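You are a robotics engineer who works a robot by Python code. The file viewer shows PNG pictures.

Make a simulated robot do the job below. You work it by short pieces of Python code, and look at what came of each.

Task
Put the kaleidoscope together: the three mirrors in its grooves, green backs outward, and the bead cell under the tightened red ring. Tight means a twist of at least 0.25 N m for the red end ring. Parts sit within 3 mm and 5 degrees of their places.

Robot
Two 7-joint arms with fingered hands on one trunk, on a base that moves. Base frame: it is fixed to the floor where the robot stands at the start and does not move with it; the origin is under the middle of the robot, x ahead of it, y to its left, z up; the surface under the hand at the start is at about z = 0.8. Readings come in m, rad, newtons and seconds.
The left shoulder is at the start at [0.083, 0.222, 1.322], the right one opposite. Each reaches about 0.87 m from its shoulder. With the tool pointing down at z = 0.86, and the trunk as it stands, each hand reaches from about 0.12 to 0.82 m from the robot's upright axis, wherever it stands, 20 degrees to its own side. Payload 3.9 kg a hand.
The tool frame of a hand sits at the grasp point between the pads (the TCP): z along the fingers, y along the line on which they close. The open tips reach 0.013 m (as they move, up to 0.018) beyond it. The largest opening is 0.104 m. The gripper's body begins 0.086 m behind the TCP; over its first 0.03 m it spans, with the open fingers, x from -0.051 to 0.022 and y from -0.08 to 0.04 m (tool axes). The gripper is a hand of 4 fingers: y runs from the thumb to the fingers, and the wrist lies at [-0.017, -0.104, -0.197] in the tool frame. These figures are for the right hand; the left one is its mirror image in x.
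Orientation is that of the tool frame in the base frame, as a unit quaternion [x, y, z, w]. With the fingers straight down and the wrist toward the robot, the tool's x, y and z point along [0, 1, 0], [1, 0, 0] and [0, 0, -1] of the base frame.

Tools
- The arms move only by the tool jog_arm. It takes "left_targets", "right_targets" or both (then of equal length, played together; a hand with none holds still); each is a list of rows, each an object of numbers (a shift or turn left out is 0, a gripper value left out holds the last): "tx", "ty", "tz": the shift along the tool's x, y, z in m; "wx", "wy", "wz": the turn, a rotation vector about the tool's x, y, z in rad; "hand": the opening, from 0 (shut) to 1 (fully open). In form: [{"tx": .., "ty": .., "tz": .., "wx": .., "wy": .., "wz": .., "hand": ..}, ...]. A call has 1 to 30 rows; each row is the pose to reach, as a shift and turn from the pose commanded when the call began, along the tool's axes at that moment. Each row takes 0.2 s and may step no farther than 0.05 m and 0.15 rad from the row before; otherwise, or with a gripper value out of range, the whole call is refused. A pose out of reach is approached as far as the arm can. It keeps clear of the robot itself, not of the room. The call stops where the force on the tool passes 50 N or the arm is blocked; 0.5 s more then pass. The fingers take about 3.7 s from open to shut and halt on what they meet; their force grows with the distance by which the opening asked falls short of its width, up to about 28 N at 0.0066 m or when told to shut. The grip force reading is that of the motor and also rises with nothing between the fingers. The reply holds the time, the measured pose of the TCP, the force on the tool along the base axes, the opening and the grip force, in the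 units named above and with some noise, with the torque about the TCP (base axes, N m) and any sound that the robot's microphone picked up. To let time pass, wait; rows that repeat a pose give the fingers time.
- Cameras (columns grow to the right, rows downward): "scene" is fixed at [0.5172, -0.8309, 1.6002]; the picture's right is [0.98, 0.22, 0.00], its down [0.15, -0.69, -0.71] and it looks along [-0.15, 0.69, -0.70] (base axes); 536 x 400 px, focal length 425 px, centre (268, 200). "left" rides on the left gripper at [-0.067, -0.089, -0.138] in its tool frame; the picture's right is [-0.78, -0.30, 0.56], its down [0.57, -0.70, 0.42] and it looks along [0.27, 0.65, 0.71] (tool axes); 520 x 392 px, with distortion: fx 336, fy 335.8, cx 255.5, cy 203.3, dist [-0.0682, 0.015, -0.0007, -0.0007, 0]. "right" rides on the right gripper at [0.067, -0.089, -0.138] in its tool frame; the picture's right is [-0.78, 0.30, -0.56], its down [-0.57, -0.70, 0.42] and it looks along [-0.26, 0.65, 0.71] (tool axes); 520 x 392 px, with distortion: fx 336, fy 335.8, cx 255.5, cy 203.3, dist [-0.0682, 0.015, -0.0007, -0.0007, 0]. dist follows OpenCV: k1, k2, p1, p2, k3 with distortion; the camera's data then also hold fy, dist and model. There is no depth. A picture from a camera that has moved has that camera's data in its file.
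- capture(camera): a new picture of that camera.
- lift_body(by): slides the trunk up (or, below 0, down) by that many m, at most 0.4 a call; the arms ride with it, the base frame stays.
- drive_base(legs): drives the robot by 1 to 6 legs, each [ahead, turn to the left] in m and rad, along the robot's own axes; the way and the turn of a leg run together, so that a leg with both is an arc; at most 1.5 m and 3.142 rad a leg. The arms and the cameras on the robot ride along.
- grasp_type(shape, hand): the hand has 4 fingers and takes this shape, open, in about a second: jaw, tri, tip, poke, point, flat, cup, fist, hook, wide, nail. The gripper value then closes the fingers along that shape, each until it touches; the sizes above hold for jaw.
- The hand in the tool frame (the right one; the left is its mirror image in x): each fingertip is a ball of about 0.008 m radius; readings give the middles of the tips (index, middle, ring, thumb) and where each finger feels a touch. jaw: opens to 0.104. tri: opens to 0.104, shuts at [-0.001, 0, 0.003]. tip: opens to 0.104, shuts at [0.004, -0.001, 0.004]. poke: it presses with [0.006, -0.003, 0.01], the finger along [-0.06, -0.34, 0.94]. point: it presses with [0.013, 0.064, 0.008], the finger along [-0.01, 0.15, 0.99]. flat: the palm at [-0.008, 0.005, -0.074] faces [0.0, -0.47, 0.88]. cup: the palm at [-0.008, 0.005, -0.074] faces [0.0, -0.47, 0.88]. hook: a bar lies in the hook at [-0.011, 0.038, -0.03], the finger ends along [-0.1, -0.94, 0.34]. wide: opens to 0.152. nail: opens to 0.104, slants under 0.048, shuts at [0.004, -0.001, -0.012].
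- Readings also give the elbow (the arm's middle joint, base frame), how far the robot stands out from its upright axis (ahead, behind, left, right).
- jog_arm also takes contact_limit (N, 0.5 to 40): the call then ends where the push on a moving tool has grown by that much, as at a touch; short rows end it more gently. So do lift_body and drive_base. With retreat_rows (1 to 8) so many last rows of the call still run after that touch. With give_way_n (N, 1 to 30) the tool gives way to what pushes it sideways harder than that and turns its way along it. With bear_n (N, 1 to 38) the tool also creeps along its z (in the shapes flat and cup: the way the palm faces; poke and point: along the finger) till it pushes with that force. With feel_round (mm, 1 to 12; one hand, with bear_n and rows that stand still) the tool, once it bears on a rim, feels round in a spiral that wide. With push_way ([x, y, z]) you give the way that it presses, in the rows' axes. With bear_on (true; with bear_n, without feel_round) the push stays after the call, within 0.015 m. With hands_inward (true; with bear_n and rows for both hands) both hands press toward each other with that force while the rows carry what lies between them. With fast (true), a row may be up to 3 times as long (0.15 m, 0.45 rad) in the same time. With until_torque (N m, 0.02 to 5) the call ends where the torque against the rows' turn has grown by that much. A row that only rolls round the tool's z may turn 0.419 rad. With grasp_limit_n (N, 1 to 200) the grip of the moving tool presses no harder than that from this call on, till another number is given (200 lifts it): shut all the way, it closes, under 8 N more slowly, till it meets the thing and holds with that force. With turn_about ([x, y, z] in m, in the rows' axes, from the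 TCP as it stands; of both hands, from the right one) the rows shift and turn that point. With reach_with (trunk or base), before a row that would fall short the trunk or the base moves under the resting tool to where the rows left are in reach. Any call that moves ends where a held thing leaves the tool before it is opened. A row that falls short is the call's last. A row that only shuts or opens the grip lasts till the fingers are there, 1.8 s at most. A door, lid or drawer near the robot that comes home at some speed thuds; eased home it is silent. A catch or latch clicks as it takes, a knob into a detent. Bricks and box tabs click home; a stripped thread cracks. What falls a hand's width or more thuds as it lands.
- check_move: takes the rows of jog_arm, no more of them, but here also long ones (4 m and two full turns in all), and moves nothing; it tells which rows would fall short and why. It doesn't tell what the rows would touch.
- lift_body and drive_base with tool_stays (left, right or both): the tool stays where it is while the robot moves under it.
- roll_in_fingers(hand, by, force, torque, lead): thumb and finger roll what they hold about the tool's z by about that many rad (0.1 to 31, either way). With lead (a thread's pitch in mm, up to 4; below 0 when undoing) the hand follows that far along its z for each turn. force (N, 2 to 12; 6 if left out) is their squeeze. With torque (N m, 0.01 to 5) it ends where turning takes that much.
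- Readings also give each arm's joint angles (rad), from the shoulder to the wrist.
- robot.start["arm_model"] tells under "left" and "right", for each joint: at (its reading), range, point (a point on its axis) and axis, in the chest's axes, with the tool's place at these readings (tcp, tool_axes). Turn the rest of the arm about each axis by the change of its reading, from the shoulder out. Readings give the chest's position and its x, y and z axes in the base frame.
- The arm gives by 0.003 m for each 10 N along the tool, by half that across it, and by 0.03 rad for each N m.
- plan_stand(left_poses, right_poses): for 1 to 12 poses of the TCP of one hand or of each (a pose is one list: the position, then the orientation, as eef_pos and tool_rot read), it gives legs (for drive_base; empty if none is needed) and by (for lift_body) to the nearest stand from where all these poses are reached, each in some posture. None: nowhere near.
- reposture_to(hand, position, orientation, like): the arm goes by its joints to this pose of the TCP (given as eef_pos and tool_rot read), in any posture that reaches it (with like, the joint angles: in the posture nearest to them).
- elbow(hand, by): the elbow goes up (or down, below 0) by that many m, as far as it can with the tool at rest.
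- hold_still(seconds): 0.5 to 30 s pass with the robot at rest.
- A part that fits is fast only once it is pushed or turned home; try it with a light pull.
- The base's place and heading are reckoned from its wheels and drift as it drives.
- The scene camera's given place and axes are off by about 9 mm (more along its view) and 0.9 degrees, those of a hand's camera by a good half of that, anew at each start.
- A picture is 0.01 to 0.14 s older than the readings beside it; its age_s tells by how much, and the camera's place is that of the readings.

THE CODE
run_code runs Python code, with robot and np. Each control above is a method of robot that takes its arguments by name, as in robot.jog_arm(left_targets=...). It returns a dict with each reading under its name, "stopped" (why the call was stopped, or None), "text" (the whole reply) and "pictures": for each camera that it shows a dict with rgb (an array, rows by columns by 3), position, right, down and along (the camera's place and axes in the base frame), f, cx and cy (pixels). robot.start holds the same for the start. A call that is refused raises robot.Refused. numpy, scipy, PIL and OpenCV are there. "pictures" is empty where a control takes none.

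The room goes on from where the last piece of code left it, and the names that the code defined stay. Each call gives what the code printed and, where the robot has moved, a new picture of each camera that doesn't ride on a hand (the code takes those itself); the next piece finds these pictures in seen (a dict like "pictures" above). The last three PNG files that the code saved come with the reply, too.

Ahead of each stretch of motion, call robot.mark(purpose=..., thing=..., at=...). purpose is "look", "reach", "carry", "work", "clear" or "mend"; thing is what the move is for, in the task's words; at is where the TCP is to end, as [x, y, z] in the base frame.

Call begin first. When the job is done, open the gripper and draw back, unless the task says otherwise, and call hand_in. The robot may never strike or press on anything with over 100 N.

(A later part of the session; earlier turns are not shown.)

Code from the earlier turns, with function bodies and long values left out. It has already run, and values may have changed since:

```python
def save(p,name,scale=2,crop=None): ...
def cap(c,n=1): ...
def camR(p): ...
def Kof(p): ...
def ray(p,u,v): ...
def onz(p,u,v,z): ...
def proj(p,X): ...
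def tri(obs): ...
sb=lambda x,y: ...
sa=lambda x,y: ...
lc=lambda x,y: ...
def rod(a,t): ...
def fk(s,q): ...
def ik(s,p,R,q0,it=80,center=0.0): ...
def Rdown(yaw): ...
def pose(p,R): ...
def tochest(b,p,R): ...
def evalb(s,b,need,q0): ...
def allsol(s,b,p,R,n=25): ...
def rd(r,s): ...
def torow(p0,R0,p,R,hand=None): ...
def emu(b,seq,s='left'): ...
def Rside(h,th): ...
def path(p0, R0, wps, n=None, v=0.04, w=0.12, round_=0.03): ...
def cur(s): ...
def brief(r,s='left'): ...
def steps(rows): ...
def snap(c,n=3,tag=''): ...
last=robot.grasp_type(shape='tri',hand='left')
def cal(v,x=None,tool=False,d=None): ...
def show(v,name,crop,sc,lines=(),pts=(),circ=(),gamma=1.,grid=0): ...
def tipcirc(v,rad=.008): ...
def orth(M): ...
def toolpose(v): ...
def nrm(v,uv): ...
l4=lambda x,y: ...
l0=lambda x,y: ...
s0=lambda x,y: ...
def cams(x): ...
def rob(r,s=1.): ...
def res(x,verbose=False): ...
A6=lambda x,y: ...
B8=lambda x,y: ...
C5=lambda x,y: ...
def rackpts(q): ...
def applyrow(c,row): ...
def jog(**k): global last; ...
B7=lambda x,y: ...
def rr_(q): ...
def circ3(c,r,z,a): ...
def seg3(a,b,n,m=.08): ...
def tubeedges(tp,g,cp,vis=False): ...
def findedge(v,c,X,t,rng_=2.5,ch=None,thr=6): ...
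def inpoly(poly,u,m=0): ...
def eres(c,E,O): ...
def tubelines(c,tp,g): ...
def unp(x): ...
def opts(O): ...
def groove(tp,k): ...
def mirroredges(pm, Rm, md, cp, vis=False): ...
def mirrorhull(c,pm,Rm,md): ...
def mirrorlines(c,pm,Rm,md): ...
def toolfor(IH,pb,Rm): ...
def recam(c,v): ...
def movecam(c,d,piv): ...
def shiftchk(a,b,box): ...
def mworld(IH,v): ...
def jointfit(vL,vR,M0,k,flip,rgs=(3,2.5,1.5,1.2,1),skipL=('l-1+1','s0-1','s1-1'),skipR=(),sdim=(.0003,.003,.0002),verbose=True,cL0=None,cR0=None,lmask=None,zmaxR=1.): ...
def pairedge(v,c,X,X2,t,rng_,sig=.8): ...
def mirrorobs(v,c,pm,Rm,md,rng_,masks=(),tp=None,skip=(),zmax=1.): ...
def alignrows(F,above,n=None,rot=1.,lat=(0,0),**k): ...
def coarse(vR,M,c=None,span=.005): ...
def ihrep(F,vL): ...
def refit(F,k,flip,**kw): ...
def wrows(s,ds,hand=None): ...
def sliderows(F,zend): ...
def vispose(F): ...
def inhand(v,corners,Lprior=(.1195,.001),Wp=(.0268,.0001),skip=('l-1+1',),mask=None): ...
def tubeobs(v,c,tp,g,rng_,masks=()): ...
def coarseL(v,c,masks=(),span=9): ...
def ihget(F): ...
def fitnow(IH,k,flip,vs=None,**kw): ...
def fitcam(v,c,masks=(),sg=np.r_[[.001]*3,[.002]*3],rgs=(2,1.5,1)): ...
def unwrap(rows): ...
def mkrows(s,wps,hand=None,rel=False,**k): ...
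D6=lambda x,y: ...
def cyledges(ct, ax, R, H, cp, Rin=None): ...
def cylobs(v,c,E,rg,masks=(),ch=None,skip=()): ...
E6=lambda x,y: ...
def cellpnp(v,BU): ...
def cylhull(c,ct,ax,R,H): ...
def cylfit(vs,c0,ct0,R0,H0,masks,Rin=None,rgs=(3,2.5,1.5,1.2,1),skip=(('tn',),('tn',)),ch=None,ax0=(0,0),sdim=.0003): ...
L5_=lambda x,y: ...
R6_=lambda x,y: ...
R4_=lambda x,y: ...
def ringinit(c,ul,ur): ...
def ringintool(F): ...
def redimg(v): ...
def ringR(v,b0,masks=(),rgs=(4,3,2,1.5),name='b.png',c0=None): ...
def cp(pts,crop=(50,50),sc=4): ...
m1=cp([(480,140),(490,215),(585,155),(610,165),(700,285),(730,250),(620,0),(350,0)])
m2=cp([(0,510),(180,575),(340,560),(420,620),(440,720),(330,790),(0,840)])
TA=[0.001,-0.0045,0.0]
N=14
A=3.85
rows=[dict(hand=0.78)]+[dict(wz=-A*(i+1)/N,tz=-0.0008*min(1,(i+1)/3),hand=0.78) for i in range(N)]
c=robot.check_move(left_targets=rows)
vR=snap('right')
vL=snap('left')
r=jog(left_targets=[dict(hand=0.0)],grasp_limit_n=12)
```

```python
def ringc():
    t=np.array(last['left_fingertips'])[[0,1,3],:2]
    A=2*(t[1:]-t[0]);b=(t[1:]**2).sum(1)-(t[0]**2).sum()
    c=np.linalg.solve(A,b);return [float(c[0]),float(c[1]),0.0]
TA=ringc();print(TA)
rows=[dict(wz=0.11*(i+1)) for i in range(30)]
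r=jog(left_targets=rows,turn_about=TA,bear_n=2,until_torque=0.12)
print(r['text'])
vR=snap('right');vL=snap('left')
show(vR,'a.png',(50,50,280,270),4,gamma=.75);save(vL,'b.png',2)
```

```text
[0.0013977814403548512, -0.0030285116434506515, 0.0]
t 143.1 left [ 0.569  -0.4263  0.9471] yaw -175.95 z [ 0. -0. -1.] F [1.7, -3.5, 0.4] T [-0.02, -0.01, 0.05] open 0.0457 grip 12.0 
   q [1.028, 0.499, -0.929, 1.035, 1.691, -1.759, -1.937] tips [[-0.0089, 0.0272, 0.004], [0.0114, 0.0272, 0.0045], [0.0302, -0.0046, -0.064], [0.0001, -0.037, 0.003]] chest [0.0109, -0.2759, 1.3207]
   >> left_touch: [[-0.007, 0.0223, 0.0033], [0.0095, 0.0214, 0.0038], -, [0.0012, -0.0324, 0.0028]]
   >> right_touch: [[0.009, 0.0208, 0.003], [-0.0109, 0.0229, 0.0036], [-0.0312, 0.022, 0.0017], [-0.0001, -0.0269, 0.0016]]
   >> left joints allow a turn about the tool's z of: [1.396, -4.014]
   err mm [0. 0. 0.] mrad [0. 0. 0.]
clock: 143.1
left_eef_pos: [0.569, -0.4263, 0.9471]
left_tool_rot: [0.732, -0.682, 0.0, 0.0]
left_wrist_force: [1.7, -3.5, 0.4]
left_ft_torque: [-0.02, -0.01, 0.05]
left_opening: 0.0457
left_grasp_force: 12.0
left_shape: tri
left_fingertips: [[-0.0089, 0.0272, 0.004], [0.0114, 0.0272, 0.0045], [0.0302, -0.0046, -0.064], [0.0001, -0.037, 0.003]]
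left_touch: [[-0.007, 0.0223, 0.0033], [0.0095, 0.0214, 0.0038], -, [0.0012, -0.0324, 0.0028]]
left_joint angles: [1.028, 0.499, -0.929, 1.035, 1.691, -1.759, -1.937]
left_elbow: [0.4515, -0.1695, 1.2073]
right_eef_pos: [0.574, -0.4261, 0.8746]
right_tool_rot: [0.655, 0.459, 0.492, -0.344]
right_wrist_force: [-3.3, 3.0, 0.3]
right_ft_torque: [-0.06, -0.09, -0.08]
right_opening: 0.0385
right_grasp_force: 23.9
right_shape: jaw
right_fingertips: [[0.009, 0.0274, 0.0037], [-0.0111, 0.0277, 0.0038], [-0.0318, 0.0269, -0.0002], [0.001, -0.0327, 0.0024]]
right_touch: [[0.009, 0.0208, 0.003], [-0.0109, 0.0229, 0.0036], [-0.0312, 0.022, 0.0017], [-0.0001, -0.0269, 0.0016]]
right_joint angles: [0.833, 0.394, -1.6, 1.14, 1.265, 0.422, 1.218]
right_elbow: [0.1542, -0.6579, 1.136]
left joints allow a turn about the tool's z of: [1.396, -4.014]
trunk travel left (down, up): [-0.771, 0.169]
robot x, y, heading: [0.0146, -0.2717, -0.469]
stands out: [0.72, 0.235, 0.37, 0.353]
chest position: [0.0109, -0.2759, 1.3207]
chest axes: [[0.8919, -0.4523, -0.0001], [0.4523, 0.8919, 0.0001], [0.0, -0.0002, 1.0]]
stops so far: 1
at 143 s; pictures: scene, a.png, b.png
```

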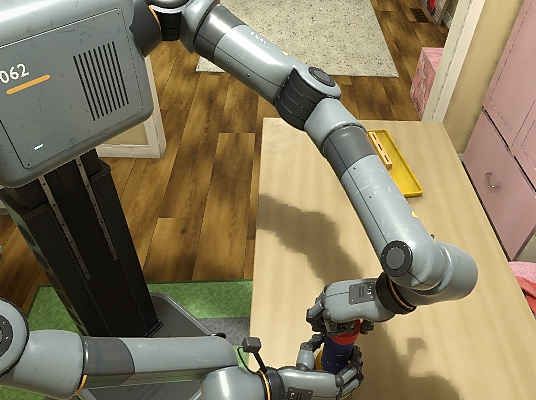

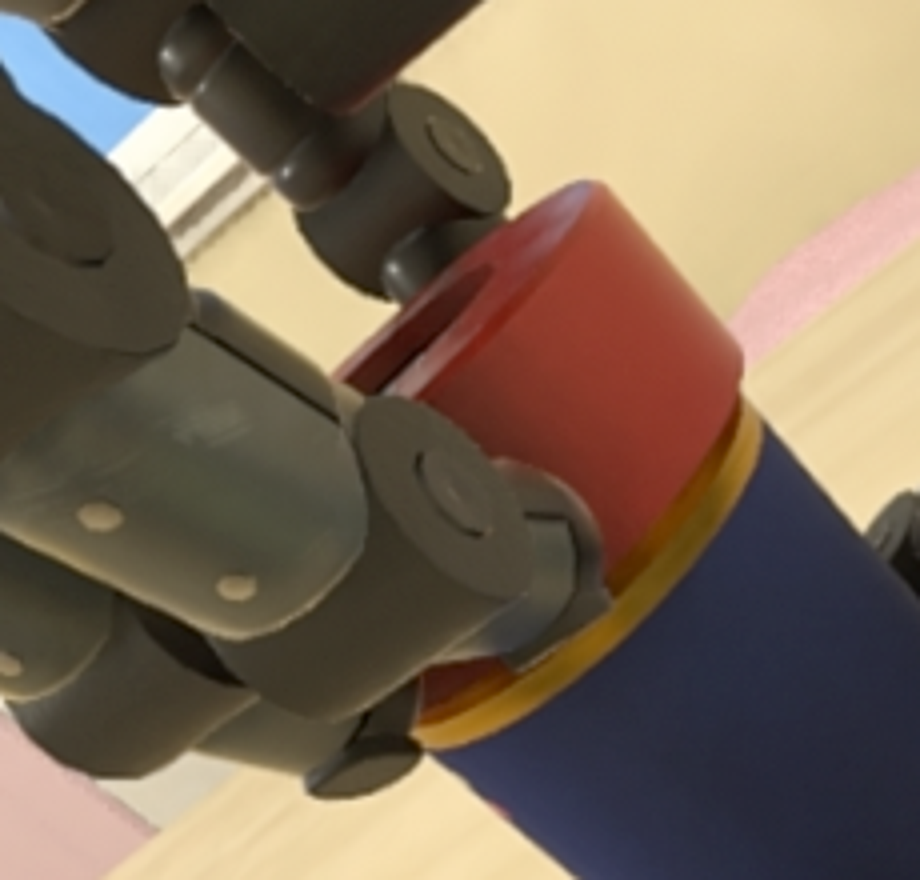

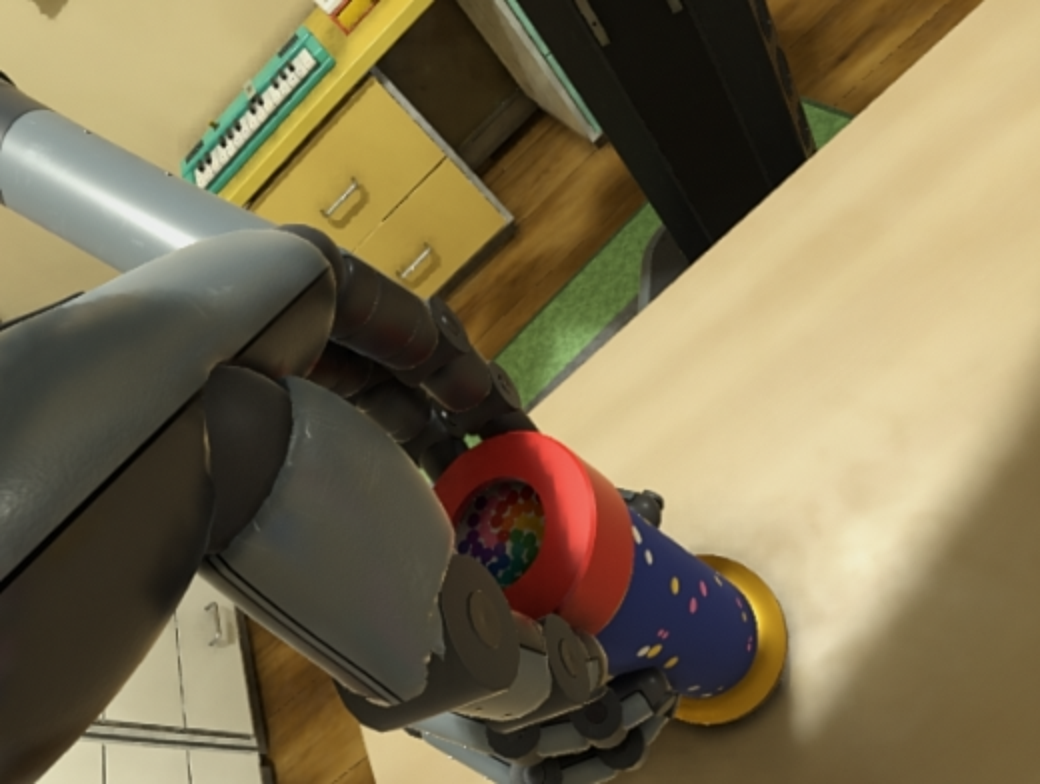

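```python
def back(yaw_to=13.0,z=0.9463,pto=(0.5766,-0.4288),op=0.76,glim=12):
    p,R=cur('left');TA=np.array([0.0003,-0.004,0])
    yaw=np.degrees(np.arctan2(R[1,1],R[0,1]))
    if yaw>60: yaw-=360
    A=np.radians(yaw_to-yaw);N=int(np.ceil(A/0.275))
    Rt=Rdown(yaw_to);d=R.T@((np.r_[pto,z]+Rt@TA)-(p+R@TA));print('shift',d.round(4),'A',A)
    rows=[dict(hand=op)]+[dict(wz=float(-A*(i+1)/N),tx=float(d[0]*(i+1)/N),ty=float(d[1]*(i+1)/N),tz=float(d[2]*(i+1)/N),hand=op) for i in range(N)]
    return jog(left_targets=rows,turn_about=list(map(float,TA)))
r=back()
if not r['stopped']:
    r=jog(left_targets=[dict(hand=0.0)],grasp_limit_n=14)
print(r['text']);print(ringc())
vR=snap('right');vL=snap('left')
show(vR,'a.png',(50,50,280,270),4,gamma=.75);save(vL,'b.png',2)
```

```text
shift [0.0031 0.0006 0.0008] A 3.2977935525391673
t 147.5 left [ 0.5768 -0.4273  0.9458] yaw 13.24 z [-0.002  0.001 -1.   ] F [-0.2, 0.7, 0.0] T [-0.03, -0.01, -0.04] open 0.0819 grip 0.1 
   q [0.447, 0.339, -0.768, 1.665, -0.094, -1.705, 1.503] tips [[-0.0107, 0.0472, 0.0044], [0.0112, 0.0472, 0.0035], [0.0299, -0.0071, -0.0547], [0.0001, -0.049, 0.002]] chest [0.0118, -0.275, 1.3212]
   >> right_touch: [[0.0086, 0.0229, 0.0029], [-0.0116, 0.0229, 0.0033], [-0.0319, 0.0226, 0.0017], [-0.0004, -0.0264, 0.0015]]
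   >> left joints allow a turn about the tool's z of: [4.538, -0.873]
   err mm [0. 0. 0.] mrad [0. 0. 0.]
t 150.4 left [ 0.5771 -0.4277  0.9453] yaw 13.07 z [-0.003  0.002 -1.   ] F [1.5, -0.2, 0.1] T [0.01, -0.04, 0.01] open 0.0453 grip 13.7 
   q [0.449, 0.337, -0.77, 1.662, -0.093, -1.705, 1.501] tips [[-0.0086, 0.0257, 0.0038], [0.0108, 0.027, 0.0044], [0.0296, -0.0072, -0.0597], [0.0001, -0.0382, 0.0026]] chest [0.0115, -0.2763, 1.3225]
   >> left_mean force: [0.29, 0.11, 0.01]
   >> left_touch: [[-0.0068, 0.0218, 0.0042], [0.0083, 0.0223, 0.0038], -, [0.0, -0.0314, 0.0025]]
   >> right_mean force: [-0.76, 0.7, 0.0]
   >> right_touch: [[0.0087, 0.0216, 0.0027], [-0.0106, 0.0234, 0.0027], [-0.0313, 0.0218, 0.002], [0.0, -0.0259, 0.0017]]
   >> left joints allow a turn about the tool's z of: [4.538, -0.873]
   err mm [ 0.3 -0.4 -0.5] mrad [ 1.2  1.6 -2.8]
clock: 150.4
left_eef_pos: [0.5771, -0.4277, 0.9453]
left_tool_rot: [0.622, 0.783, 0.0, -0.002]
left_wrist_force: [1.5, -0.2, 0.1]
left_mean force: [0.29, 0.11, 0.01]
left_ft_torque: [0.01, -0.04, 0.01]
left_opening: 0.0453
left_grasp_force: 13.7
left_shape: tri
left_fingertips: [[-0.0086, 0.0257, 0.0038], [0.0108, 0.027, 0.0044], [0.0296, -0.0072, -0.0597], [0.0001, -0.0382, 0.0026]]
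left_touch: [[-0.0068, 0.0218, 0.0042], [0.0083, 0.0223, 0.0038], -, [0.0, -0.0314, 0.0025]]
left_joint angles: [0.449, 0.337, -0.77, 1.662, -0.093, -1.705, 1.501]
left_elbow: [0.3394, -0.123, 1.0788]
right_eef_pos: [0.5749, -0.4277, 0.8737]
right_tool_rot: [0.656, 0.459, 0.491, -0.345]
right_wrist_force: [-1.4, 1.1, 0.2]
right_mean force: [-0.76, 0.7, 0.0]
right_ft_torque: [-0.06, -0.04, 0.0]
right_opening: 0.0386
right_grasp_force: 24.0
right_shape: jaw
right_fingertips: [[0.009, 0.0274, 0.0037], [-0.0111, 0.0277, 0.0038], [-0.0323, 0.0281, 0.0006], [-0.0001, -0.0323, 0.0027]]
right_touch: [[0.0087, 0.0216, 0.0027], [-0.0106, 0.0234, 0.0027], [-0.0313, 0.0218, 0.002], [0.0, -0.0259, 0.0017]]
right_joint angles: [0.834, 0.394, -1.606, 1.134, 1.264, 0.428, 1.227]
right_elbow: [0.1523, -0.6592, 1.1371]
left joints allow a turn about the tool's z of: [4.538, -0.873]
trunk travel left (down, up): [-0.771, 0.169]
robot x, y, heading: [0.0146, -0.2717, -0.469]
stands out: [0.64, 0.235, 0.362, 0.353]
chest position: [0.0115, -0.2763, 1.3225]
chest axes: [[0.8919, -0.4523, -0.0002], [0.4523, 0.8919, -0.0001], [0.0002, 0.0, 1.0]]
stops so far: 1
[0.0032164164608263967, -0.005233445646178564, 0.0]
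at 150 s; pictures: scene, a.png, b.png
```

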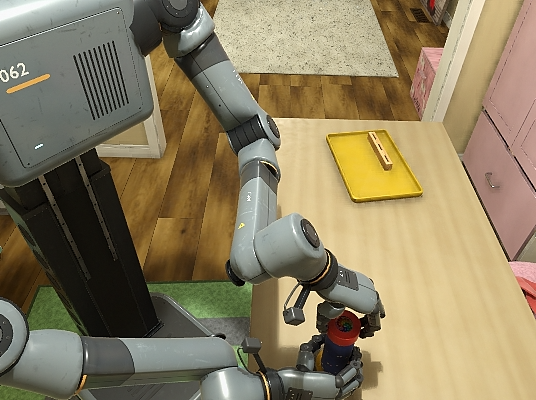

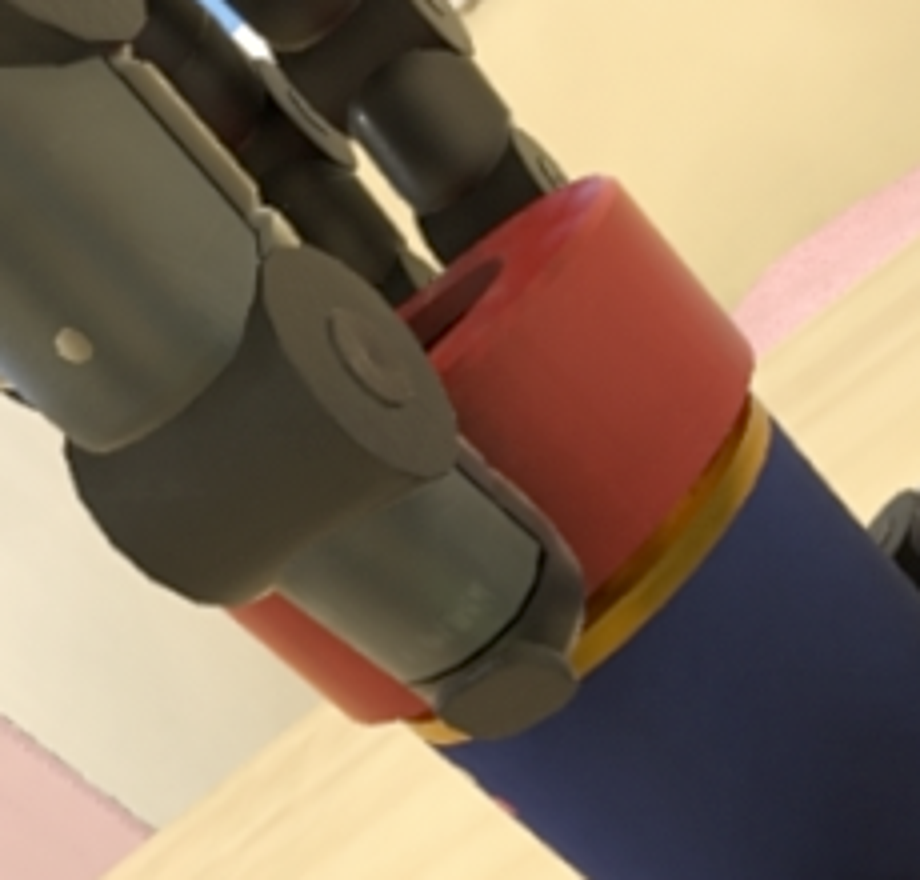

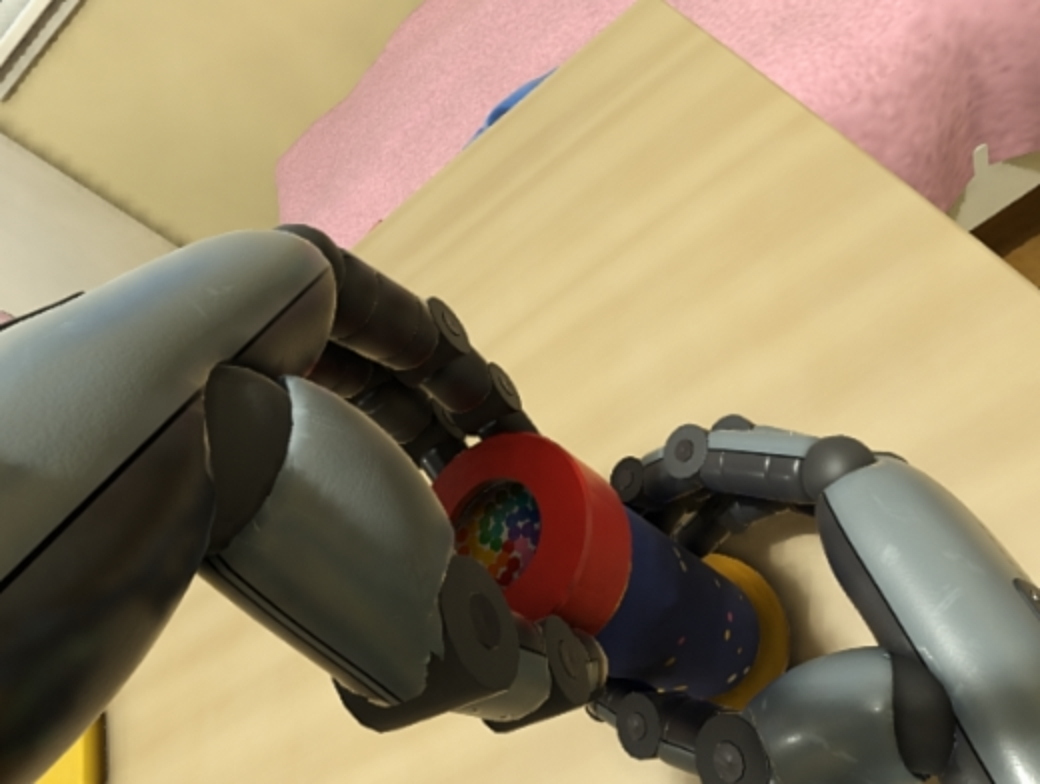

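```python
TA=[0.0013,-0.005,0.0]
rows=[dict(wz=0.10*(i+1)) for i in range(30)]
vR3=vR;vL3=vL
r=jog(left_targets=rows,turn_about=TA,bear_n=2,until_torque=0.12)
print(r['text'])
vR=snap('right');vL=snap('left')
show(vR,'a.png',(50,50,280,270),4,gamma=.75);save(vL,'b.png',2)
```

```text
t 156.9 left [ 0.5669 -0.4285  0.9445] yaw -158.81 z [ 0.001 -0.003 -1.   ] F [1.8, -2.2, 1.2] T [0.02, -0.04, 0.02] open 0.0449 grip 14.0 
   q [0.939, 0.574, -0.866, 1.168, 1.7, -1.609, -1.672] tips [[-0.0086, 0.0257, 0.0038], [0.0111, 0.0253, 0.0037], [0.0298, -0.0047, -0.064], [-0.0001, -0.0396, 0.003]] chest [0.0113, -0.2764, 1.3225]
   >> left_touch: [[-0.0073, 0.0207, 0.0037], [0.0087, 0.0212, 0.0043], -, [0.0004, -0.0326, 0.003]]
   >> right_touch: [[0.0092, 0.0225, 0.0035], [-0.0111, 0.0225, 0.0025], [-0.0318, 0.0216, 0.0014], [-0.0005, -0.026, 0.0025]]
   >> left joints allow a turn about the tool's z of: [1.571, -3.665]
   err mm [0. 0. 0.] mrad [0. 0. 0.]
clock: 156.9
left_eef_pos: [0.5669, -0.4285, 0.9445]
left_tool_rot: [0.825, -0.565, 0.001, 0.001]
left_wrist_force: [1.8, -2.2, 1.2]
left_ft_torque: [0.02, -0.04, 0.02]
left_opening: 0.0449
left_grasp_force: 14.0
left_shape: tri
left_fingertips: [[-0.0086, 0.0257, 0.0038], [0.0111, 0.0253, 0.0037], [0.0298, -0.0047, -0.064], [-0.0001, -0.0396, 0.003]]
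left_touch: [[-0.0073, 0.0207, 0.0037], [0.0087, 0.0212, 0.0043], -, [0.0004, -0.0326, 0.003]]
left_joint angles: [0.939, 0.574, -0.866, 1.168, 1.7, -1.609, -1.672]
left_elbow: [0.4519, -0.14, 1.1974]
right_eef_pos: [0.5747, -0.4271, 0.8736]
right_tool_rot: [0.656, 0.459, 0.492, -0.344]
right_wrist_force: [-2.6, 1.5, -0.6]
right_ft_torque: [-0.09, -0.05, -0.02]
right_opening: 0.0386
right_grasp_force: 24.0
right_shape: jaw
right_fingertips: [[0.009, 0.0274, 0.0037], [-0.0111, 0.0277, 0.0038], [-0.0323, 0.0281, 0.0006], [-0.0001, -0.0323, 0.0027]]
right_touch: [[0.0092, 0.0225, 0.0035], [-0.0111, 0.0225, 0.0025], [-0.0318, 0.0216, 0.0014], [-0.0005, -0.026, 0.0025]]
right_joint angles: [0.833, 0.394, -1.604, 1.136, 1.264, 0.426, 1.223]
right_elbow: [0.1523, -0.6592, 1.1371]
left joints allow a turn about the tool's z of: [1.571, -3.665]
trunk travel left (down, up): [-0.771, 0.169]
robot x, y, heading: [0.0146, -0.2717, -0.469]
stands out: [0.703, 0.235, 0.399, 0.353]
chest position: [0.0113, -0.2764, 1.3225]
chest axes: [[0.8918, -0.4523, -0.0001], [0.4523, 0.8918, 0.0], [0.0001, -0.0001, 1.0]]
stops so far: 1
at 157 s; pictures: scene, a.png, b.png
```

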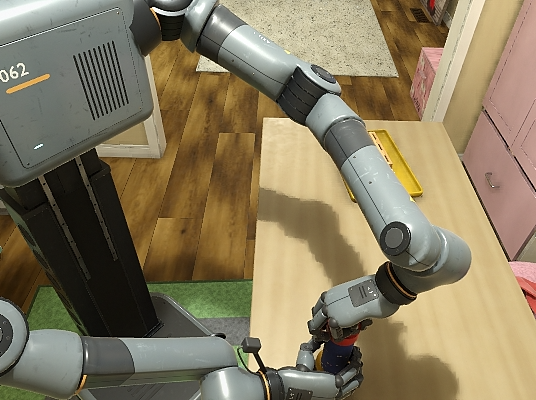

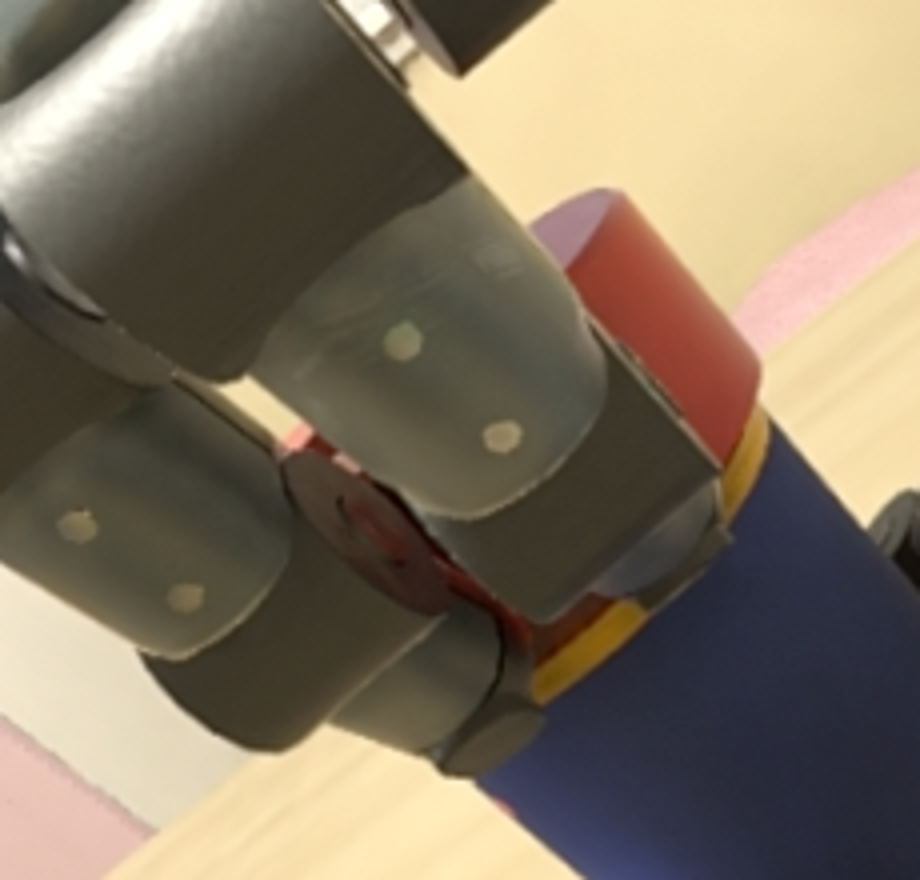

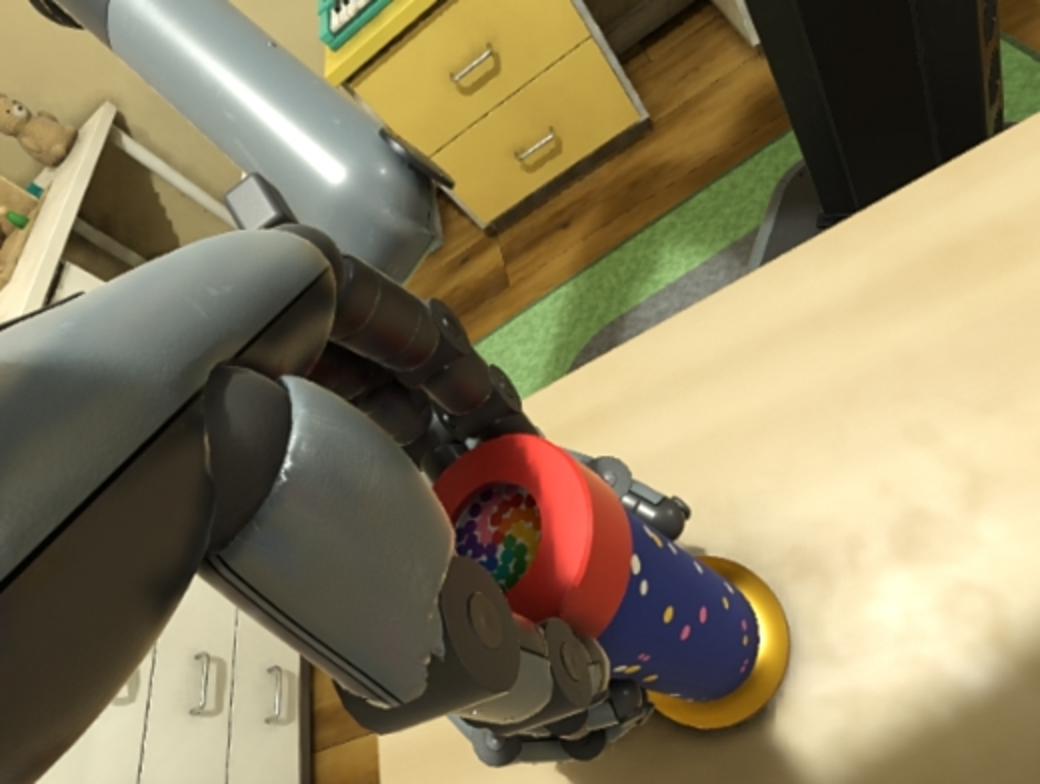

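```python
p,R=cur('left');d=R.T@np.array([0.001,-0.0012,0])
n=10
rows=[dict(wz=0.09*(i+1),tx=float(d[0]*min(1,(i+1)/4)),ty=float(d[1]*min(1,(i+1)/4))) for i in range(n)]
r=jog(left_targets=rows,turn_about=TA,bear_n=2,until_torque=0.12)
print(r['text'])
vR=snap('right');vL=snap('left')
show(vR,'a.png',(50,50,280,270),4,gamma=.75);save(vL,'b.png',2)
```

```text
t 159.4 left [ 0.5691 -0.4258  0.9425] yaw 149.84 z [-0.002 -0.001 -1.   ] F [0.9, 0.2, 0.0] T [0.0, 0.0, 0.03] open 0.0446 grip 14.2 
   q [1.129, 0.344, -1.065, 0.867, 1.55, -1.95, -2.47] tips [[-0.0086, 0.0257, 0.0038], [0.0111, 0.0253, 0.0037], [0.0298, -0.0047, -0.064], [-0.0002, -0.0379, 0.0033]] chest [0.0114, -0.2763, 1.3225]
   >> left_touch: [[-0.0072, 0.0206, 0.0038], [0.0092, 0.0203, 0.0034], -, [0.0001, -0.033, 0.0023]]
   >> right_touch: [[0.0087, 0.0227, 0.0026], [-0.0115, 0.0235, 0.0029], [-0.0312, 0.0218, 0.0022], [0.0011, -0.0264, 0.0021]]
   >> left joints allow a turn about the tool's z of: [0.698, -4.712]
   err mm [0. 0. 0.] mrad [0. 0. 0.]
clock: 159.4
left_eef_pos: [0.5691, -0.4258, 0.9425]
left_tool_rot: [-0.499, 0.867, 0.0, -0.001]
left_wrist_force: [0.9, 0.2, 0.0]
left_ft_torque: [0.0, 0.0, 0.03]
left_opening: 0.0446
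left_grasp_force: 14.2
left_shape: tri
left_fingertips: [[-0.0086, 0.0257, 0.0038], [0.0111, 0.0253, 0.0037], [0.0298, -0.0047, -0.064], [-0.0002, -0.0379, 0.0033]]
left_touch: [[-0.0072, 0.0206, 0.0038], [0.0092, 0.0203, 0.0034], -, [0.0001, -0.033, 0.0023]]
left_joint angles: [1.129, 0.344, -1.065, 0.867, 1.55, -1.95, -2.47]
left_elbow: [0.4402, -0.2244, 1.22]
right_eef_pos: [0.5751, -0.4279, 0.8737]
right_tool_rot: [0.656, 0.459, 0.492, -0.344]
right_wrist_force: [0.4, -0.2, 0.6]
right_ft_torque: [-0.06, -0.12, -0.03]
right_opening: 0.0382
right_grasp_force: 23.8
right_shape: jaw
right_fingertips: [[0.009, 0.0274, 0.0037], [-0.0113, 0.0289, 0.0046], [-0.0323, 0.0281, 0.0006], [-0.0001, -0.0323, 0.0027]]
right_touch: [[0.0087, 0.0227, 0.0026], [-0.0115, 0.0235, 0.0029], [-0.0312, 0.0218, 0.0022], [0.0011, -0.0264, 0.0021]]
right_joint angles: [0.834, 0.394, -1.604, 1.134, 1.264, 0.426, 1.225]
right_elbow: [0.1523, -0.6592, 1.1371]
left joints allow a turn about the tool's z of: [0.698, -4.712]
trunk travel left (down, up): [-0.771, 0.169]
robot x, y, heading: [0.0146, -0.2717, -0.469]
stands out: [0.727, 0.235, 0.315, 0.353]
chest position: [0.0114, -0.2763, 1.3225]
chest axes: [[0.8918, -0.4524, -0.0002], [0.4524, 0.8918, -0.0001], [0.0002, 0.0, 1.0]]
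stops so far: 1
at 159 s; pictures: scene, a.png, b.png
```

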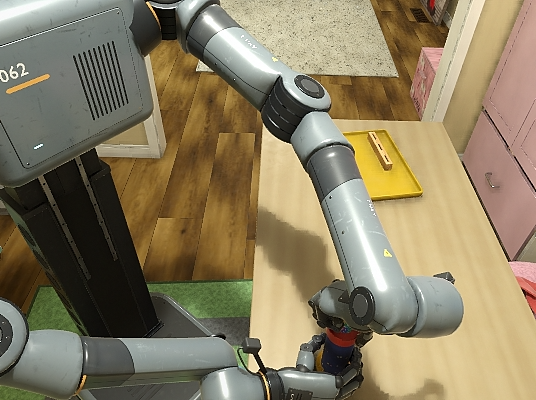

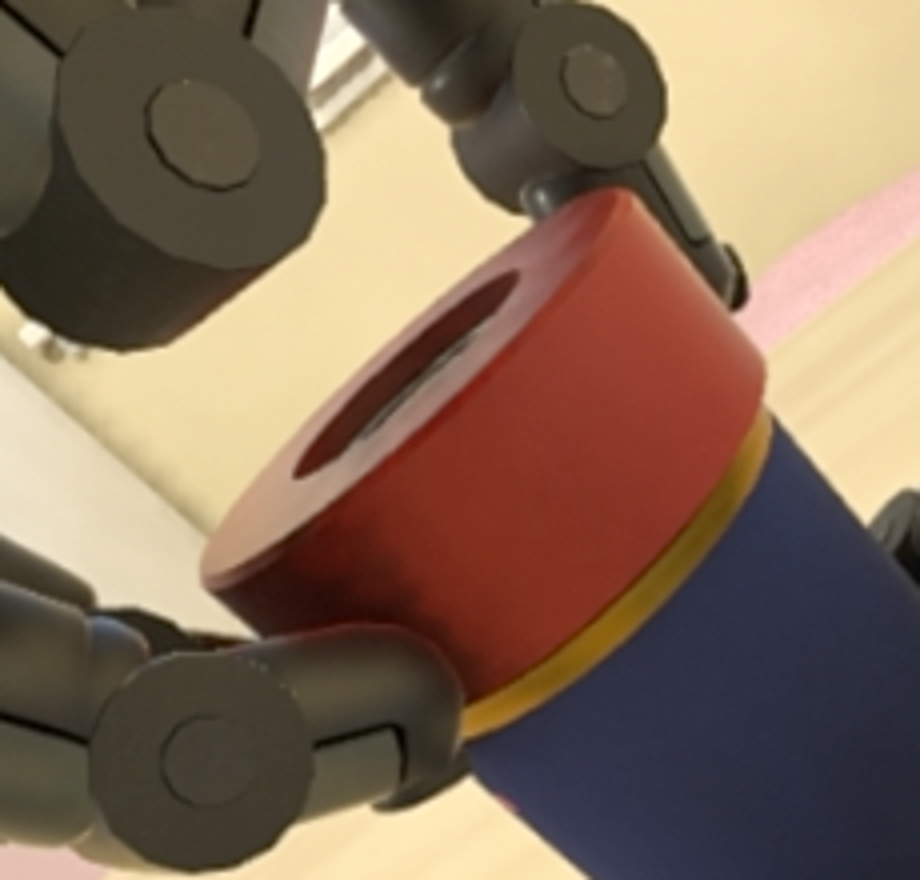

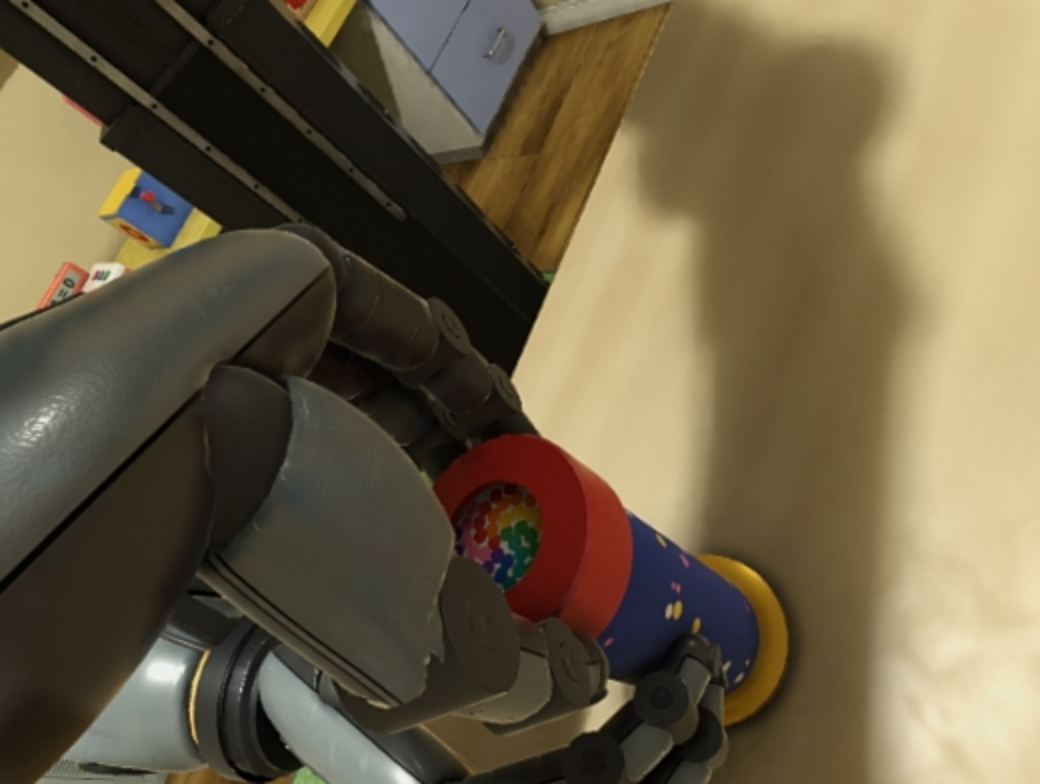

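```python
yw=-40.
pt=np.array([0.5727,-0.4285,0])-Rdown(yw)@np.array([0.0003,-0.004,0])
vR4=vR
r=back(yaw_to=yw,z=0.9438,pto=pt[:2])
if not r['stopped']:
    r=jog(left_targets=[dict(hand=0.0)],grasp_limit_n=18)
print(r['text']);print(ringc())
vR=snap('right');vL=snap('left')
show(vR,'a.png',(50,50,280,270),4,gamma=.75);save(vL,'b.png',2)
```

```text
shift [ 0.0002 -0.0005 -0.0013] A 2.9697663070013047
t 163.3 left [ 0.5755 -0.4303  0.9451] yaw -40.05 z [-0.001 -0.003 -1.   ] F [0.3, -0.7, 0.4] T [-0.01, -0.01, -0.01] open 0.0796 grip 0.1 
   q [0.415, 0.7, -0.798, 1.881, 0.342, -1.133, 0.785] tips [[-0.0109, 0.0467, 0.004], [0.0118, 0.0464, 0.0041], [0.0299, -0.0068, -0.0538], [0.0002, -0.0483, 0.0027]] chest [0.0114, -0.2766, 1.3223]
   >> right_touch: [[0.0094, 0.0233, 0.0035], [-0.0103, 0.0232, 0.0027], [-0.031, 0.0226, 0.0025], [-0.0011, -0.0262, 0.0017]]
   >> left joints allow a turn about the tool's z of: [3.665, -1.745]
   err mm [0. 0. 0.] mrad [0. 0. 0.]
t 165.8 left [ 0.575  -0.4295  0.9438] yaw -40.20 z [ 0.003 -0.001 -1.   ] F [0.0, -1.4, 0.8] T [0.0, 0.04, 0.02] open 0.0447 grip 17.9 
   q [0.417, 0.698, -0.799, 1.88, 0.34, -1.133, 0.782] tips [[-0.0089, 0.0274, 0.0036], [0.0108, 0.0269, 0.0037], [0.03, -0.0066, -0.0583], [-0.0005, -0.037, 0.0027]] chest [0.0115, -0.2765, 1.3222]
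   >> left_mean force: [0.31, -0.38, 0.11]
   >> left_touch: [[-0.0082, 0.0214, 0.0043], [0.01, 0.0211, 0.0037], -, [0.0006, -0.0311, 0.0036]]
   >> right_mean force: [-0.54, -0.2, -0.13]
   >> right_touch: [[0.0084, 0.0227, 0.0027], [-0.0112, 0.0237, 0.004], [-0.0314, 0.022, 0.002], [0.0, -0.0263, 0.0024]]
   >> left joints allow a turn about the tool's z of: [3.665, -1.745]
   err mm [-0.5  0.8 -1.3] mrad [ 1.7 -3.6 -2.7]
clock: 165.8
left_eef_pos: [0.575, -0.4295, 0.9438]
left_tool_rot: [0.907, 0.421, 0.001, 0.001]
left_wrist_force: [0.0, -1.4, 0.8]
left_mean force: [0.31, -0.38, 0.11]
left_ft_torque: [0.0, 0.04, 0.02]
left_opening: 0.0447
left_grasp_force: 17.9
left_shape: tri
left_fingertips: [[-0.0089, 0.0274, 0.0036], [0.0108, 0.0269, 0.0037], [0.03, -0.0066, -0.0583], [-0.0005, -0.037, 0.0027]]
left_touch: [[-0.0082, 0.0214, 0.0043], [0.01, 0.0211, 0.0037], -, [0.0006, -0.0311, 0.0036]]
left_joint angles: [0.417, 0.698, -0.799, 1.88, 0.34, -1.133, 0.782]
left_elbow: [0.3748, -0.025, 1.115]
right_eef_pos: [0.5751, -0.4276, 0.8736]
right_tool_rot: [0.655, 0.46, 0.491, -0.344]
right_wrist_force: [-0.3, 0.7, -0.4]
right_mean force: [-0.54, -0.2, -0.13]
right_ft_torque: [-0.07, -0.11, -0.05]
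right_opening: 0.0388
right_grasp_force: 23.8
right_shape: jaw
right_fingertips: [[0.0088, 0.0268, 0.0041], [-0.0113, 0.0289, 0.0046], [-0.0323, 0.0281, 0.0006], [0.0013, -0.0315, 0.003]]
right_touch: [[0.0084, 0.0227, 0.0027], [-0.0112, 0.0237, 0.004], [-0.0314, 0.022, 0.002], [0.0, -0.0263, 0.0024]]
right_joint angles: [0.834, 0.394, -1.604, 1.136, 1.264, 0.426, 1.223]
right_elbow: [0.1523, -0.6592, 1.1371]
left joints allow a turn about the tool's z of: [3.665, -1.745]
trunk travel left (down, up): [-0.771, 0.169]
robot x, y, heading: [0.0146, -0.2717, -0.469]
stands out: [0.64, 0.235, 0.46, 0.353]
chest position: [0.0115, -0.2765, 1.3222]
chest axes: [[0.8918, -0.4523, -0.0003], [0.4523, 0.8918, 0.0001], [0.0003, -0.0002, 1.0]]
stops so far: 1
[0.00015515943312665765, -0.004166718334809565, 0.0]
at 166 s; pictures: scene, a.png, b.png
```

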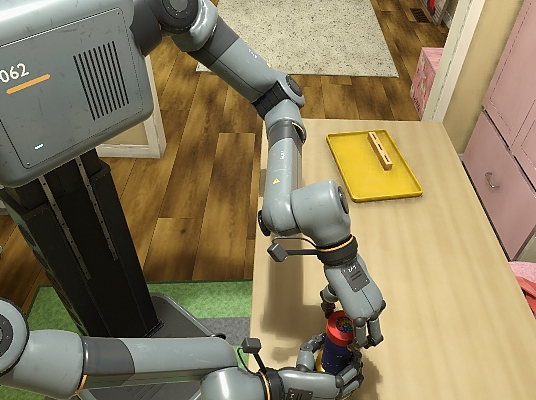

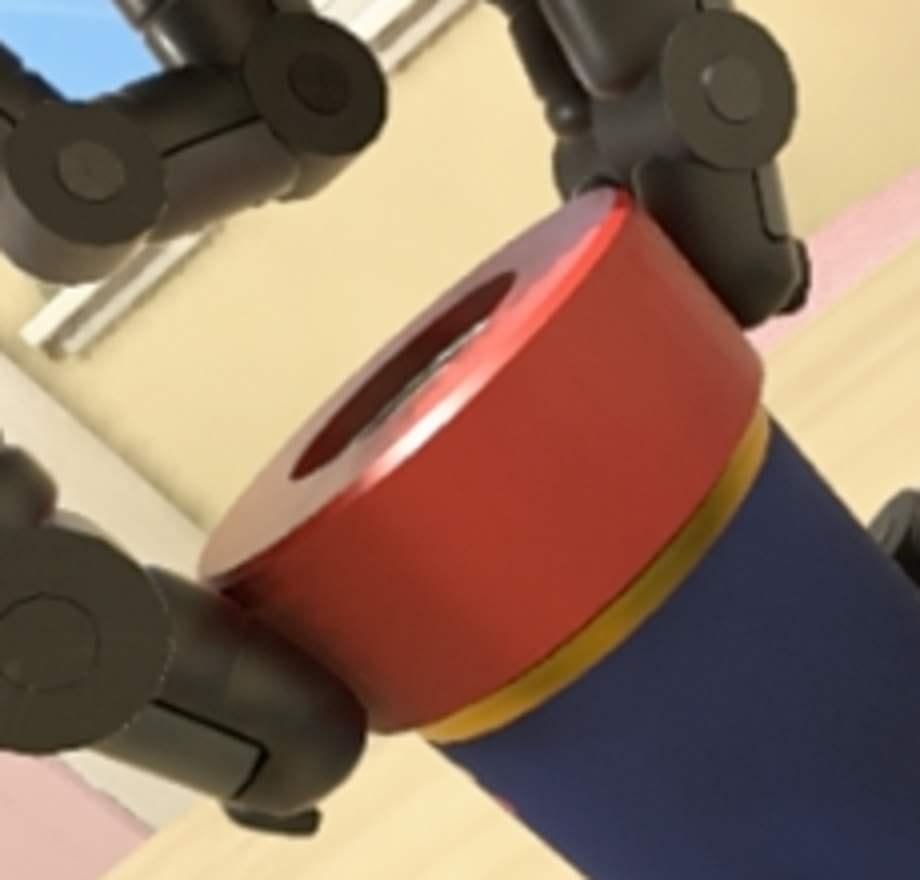

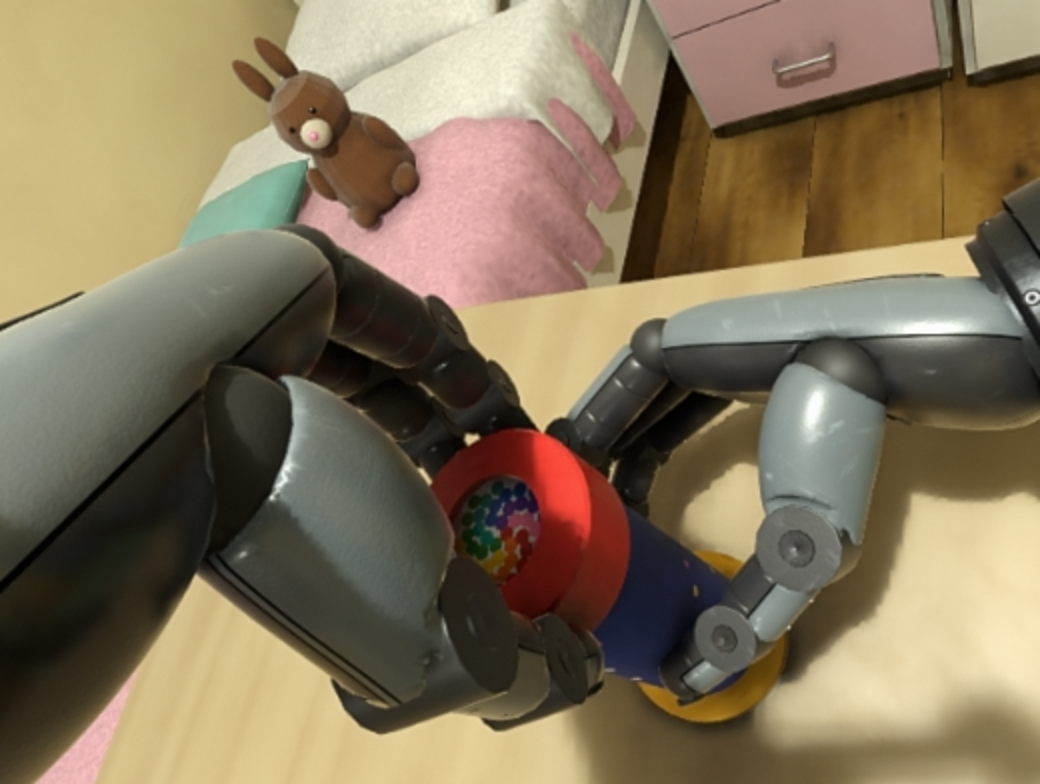

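```python
TA=[0.0007,-0.0043,0.0]
vR5=vR;vL5=vL
rows=[dict(wz=0.06*(i+1)) for i in range(30)]
r=jog(left_targets=rows,turn_about=TA,bear_n=2,until_torque=0.14)
print(r['text'])
vR=snap('right');vL=snap('left')
show(vR,'a.png',(50,50,280,270),4,gamma=.75);save(vL,'b.png',2)
```

```text
t 172.3 left [ 0.5691 -0.4283  0.943 ] yaw -143.49 z [ 0. -0. -1.] F [2.7, -2.2, 2.4] T [-0.02, 0.01, 0.06] open 0.0444 grip 18.1 
   q [0.876, 0.665, -0.859, 1.302, 1.712, -1.44, -1.431] tips [[-0.0089, 0.0274, 0.0036], [0.0108, 0.0269, 0.0037], [0.031, -0.0037, -0.0648], [-0.0005, -0.037, 0.0027]] chest [0.0112, -0.2763, 1.3223]
   >> left_touch: [[-0.0078, 0.0226, 0.0045], [0.0099, 0.0219, 0.004], -, [0.0017, -0.0322, 0.0035]]
   >> right_touch: [[0.0094, 0.0216, 0.0031], [-0.0107, 0.0228, 0.0029], [-0.0319, 0.0219, 0.0021], [0.0003, -0.026, 0.0026]]
   >> left joints allow a turn about the tool's z of: [1.92, -3.491]
   err mm [0. 0. 0.] mrad [0. 0. 0.]
clock: 172.3
left_eef_pos: [0.5691, -0.4283, 0.943]
left_tool_rot: [0.893, -0.45, 0.0, 0.0]
left_wrist_force: [2.7, -2.2, 2.4]
left_ft_torque: [-0.02, 0.01, 0.06]
left_opening: 0.0444
left_grasp_force: 18.1
left_shape: tri
left_fingertips: [[-0.0089, 0.0274, 0.0036], [0.0108, 0.0269, 0.0037], [0.031, -0.0037, -0.0648], [-0.0005, -0.037, 0.0027]]
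left_touch: [[-0.0078, 0.0226, 0.0045], [0.0099, 0.0219, 0.004], -, [0.0017, -0.0322, 0.0035]]
left_joint angles: [0.876, 0.665, -0.859, 1.302, 1.712, -1.44, -1.431]
left_elbow: [0.4477, -0.1059, 1.1948]
right_eef_pos: [0.5747, -0.4273, 0.8736]
right_tool_rot: [0.655, 0.459, 0.492, -0.344]
right_wrist_force: [-2.4, 1.8, -0.3]
right_ft_torque: [-0.08, -0.07, -0.04]
right_opening: 0.039
right_grasp_force: 24.1
right_shape: jaw
right_fingertips: [[0.0088, 0.0268, 0.0041], [-0.011, 0.0279, 0.0044], [-0.0323, 0.0281, 0.0006], [-0.0011, -0.0318, 0.0031]]
right_touch: [[0.0094, 0.0216, 0.0031], [-0.0107, 0.0228, 0.0029], [-0.0319, 0.0219, 0.0021], [0.0003, -0.026, 0.0026]]
right_joint angles: [0.833, 0.394, -1.602, 1.136, 1.265, 0.424, 1.222]
right_elbow: [0.1527, -0.6574, 1.1355]
left joints allow a turn about the tool's z of: [1.92, -3.491]
trunk travel left (down, up): [-0.771, 0.169]
robot x, y, heading: [0.0146, -0.2717, -0.469]
stands out: [0.682, 0.235, 0.427, 0.353]
chest position: [0.0112, -0.2763, 1.3223]
chest axes: [[0.8919, -0.4523, -0.0001], [0.4523, 0.8919, 0.0], [0.0, -0.0001, 1.0]]
stops so far: 1
at 172 s; pictures: scene, a.png, b.png
```

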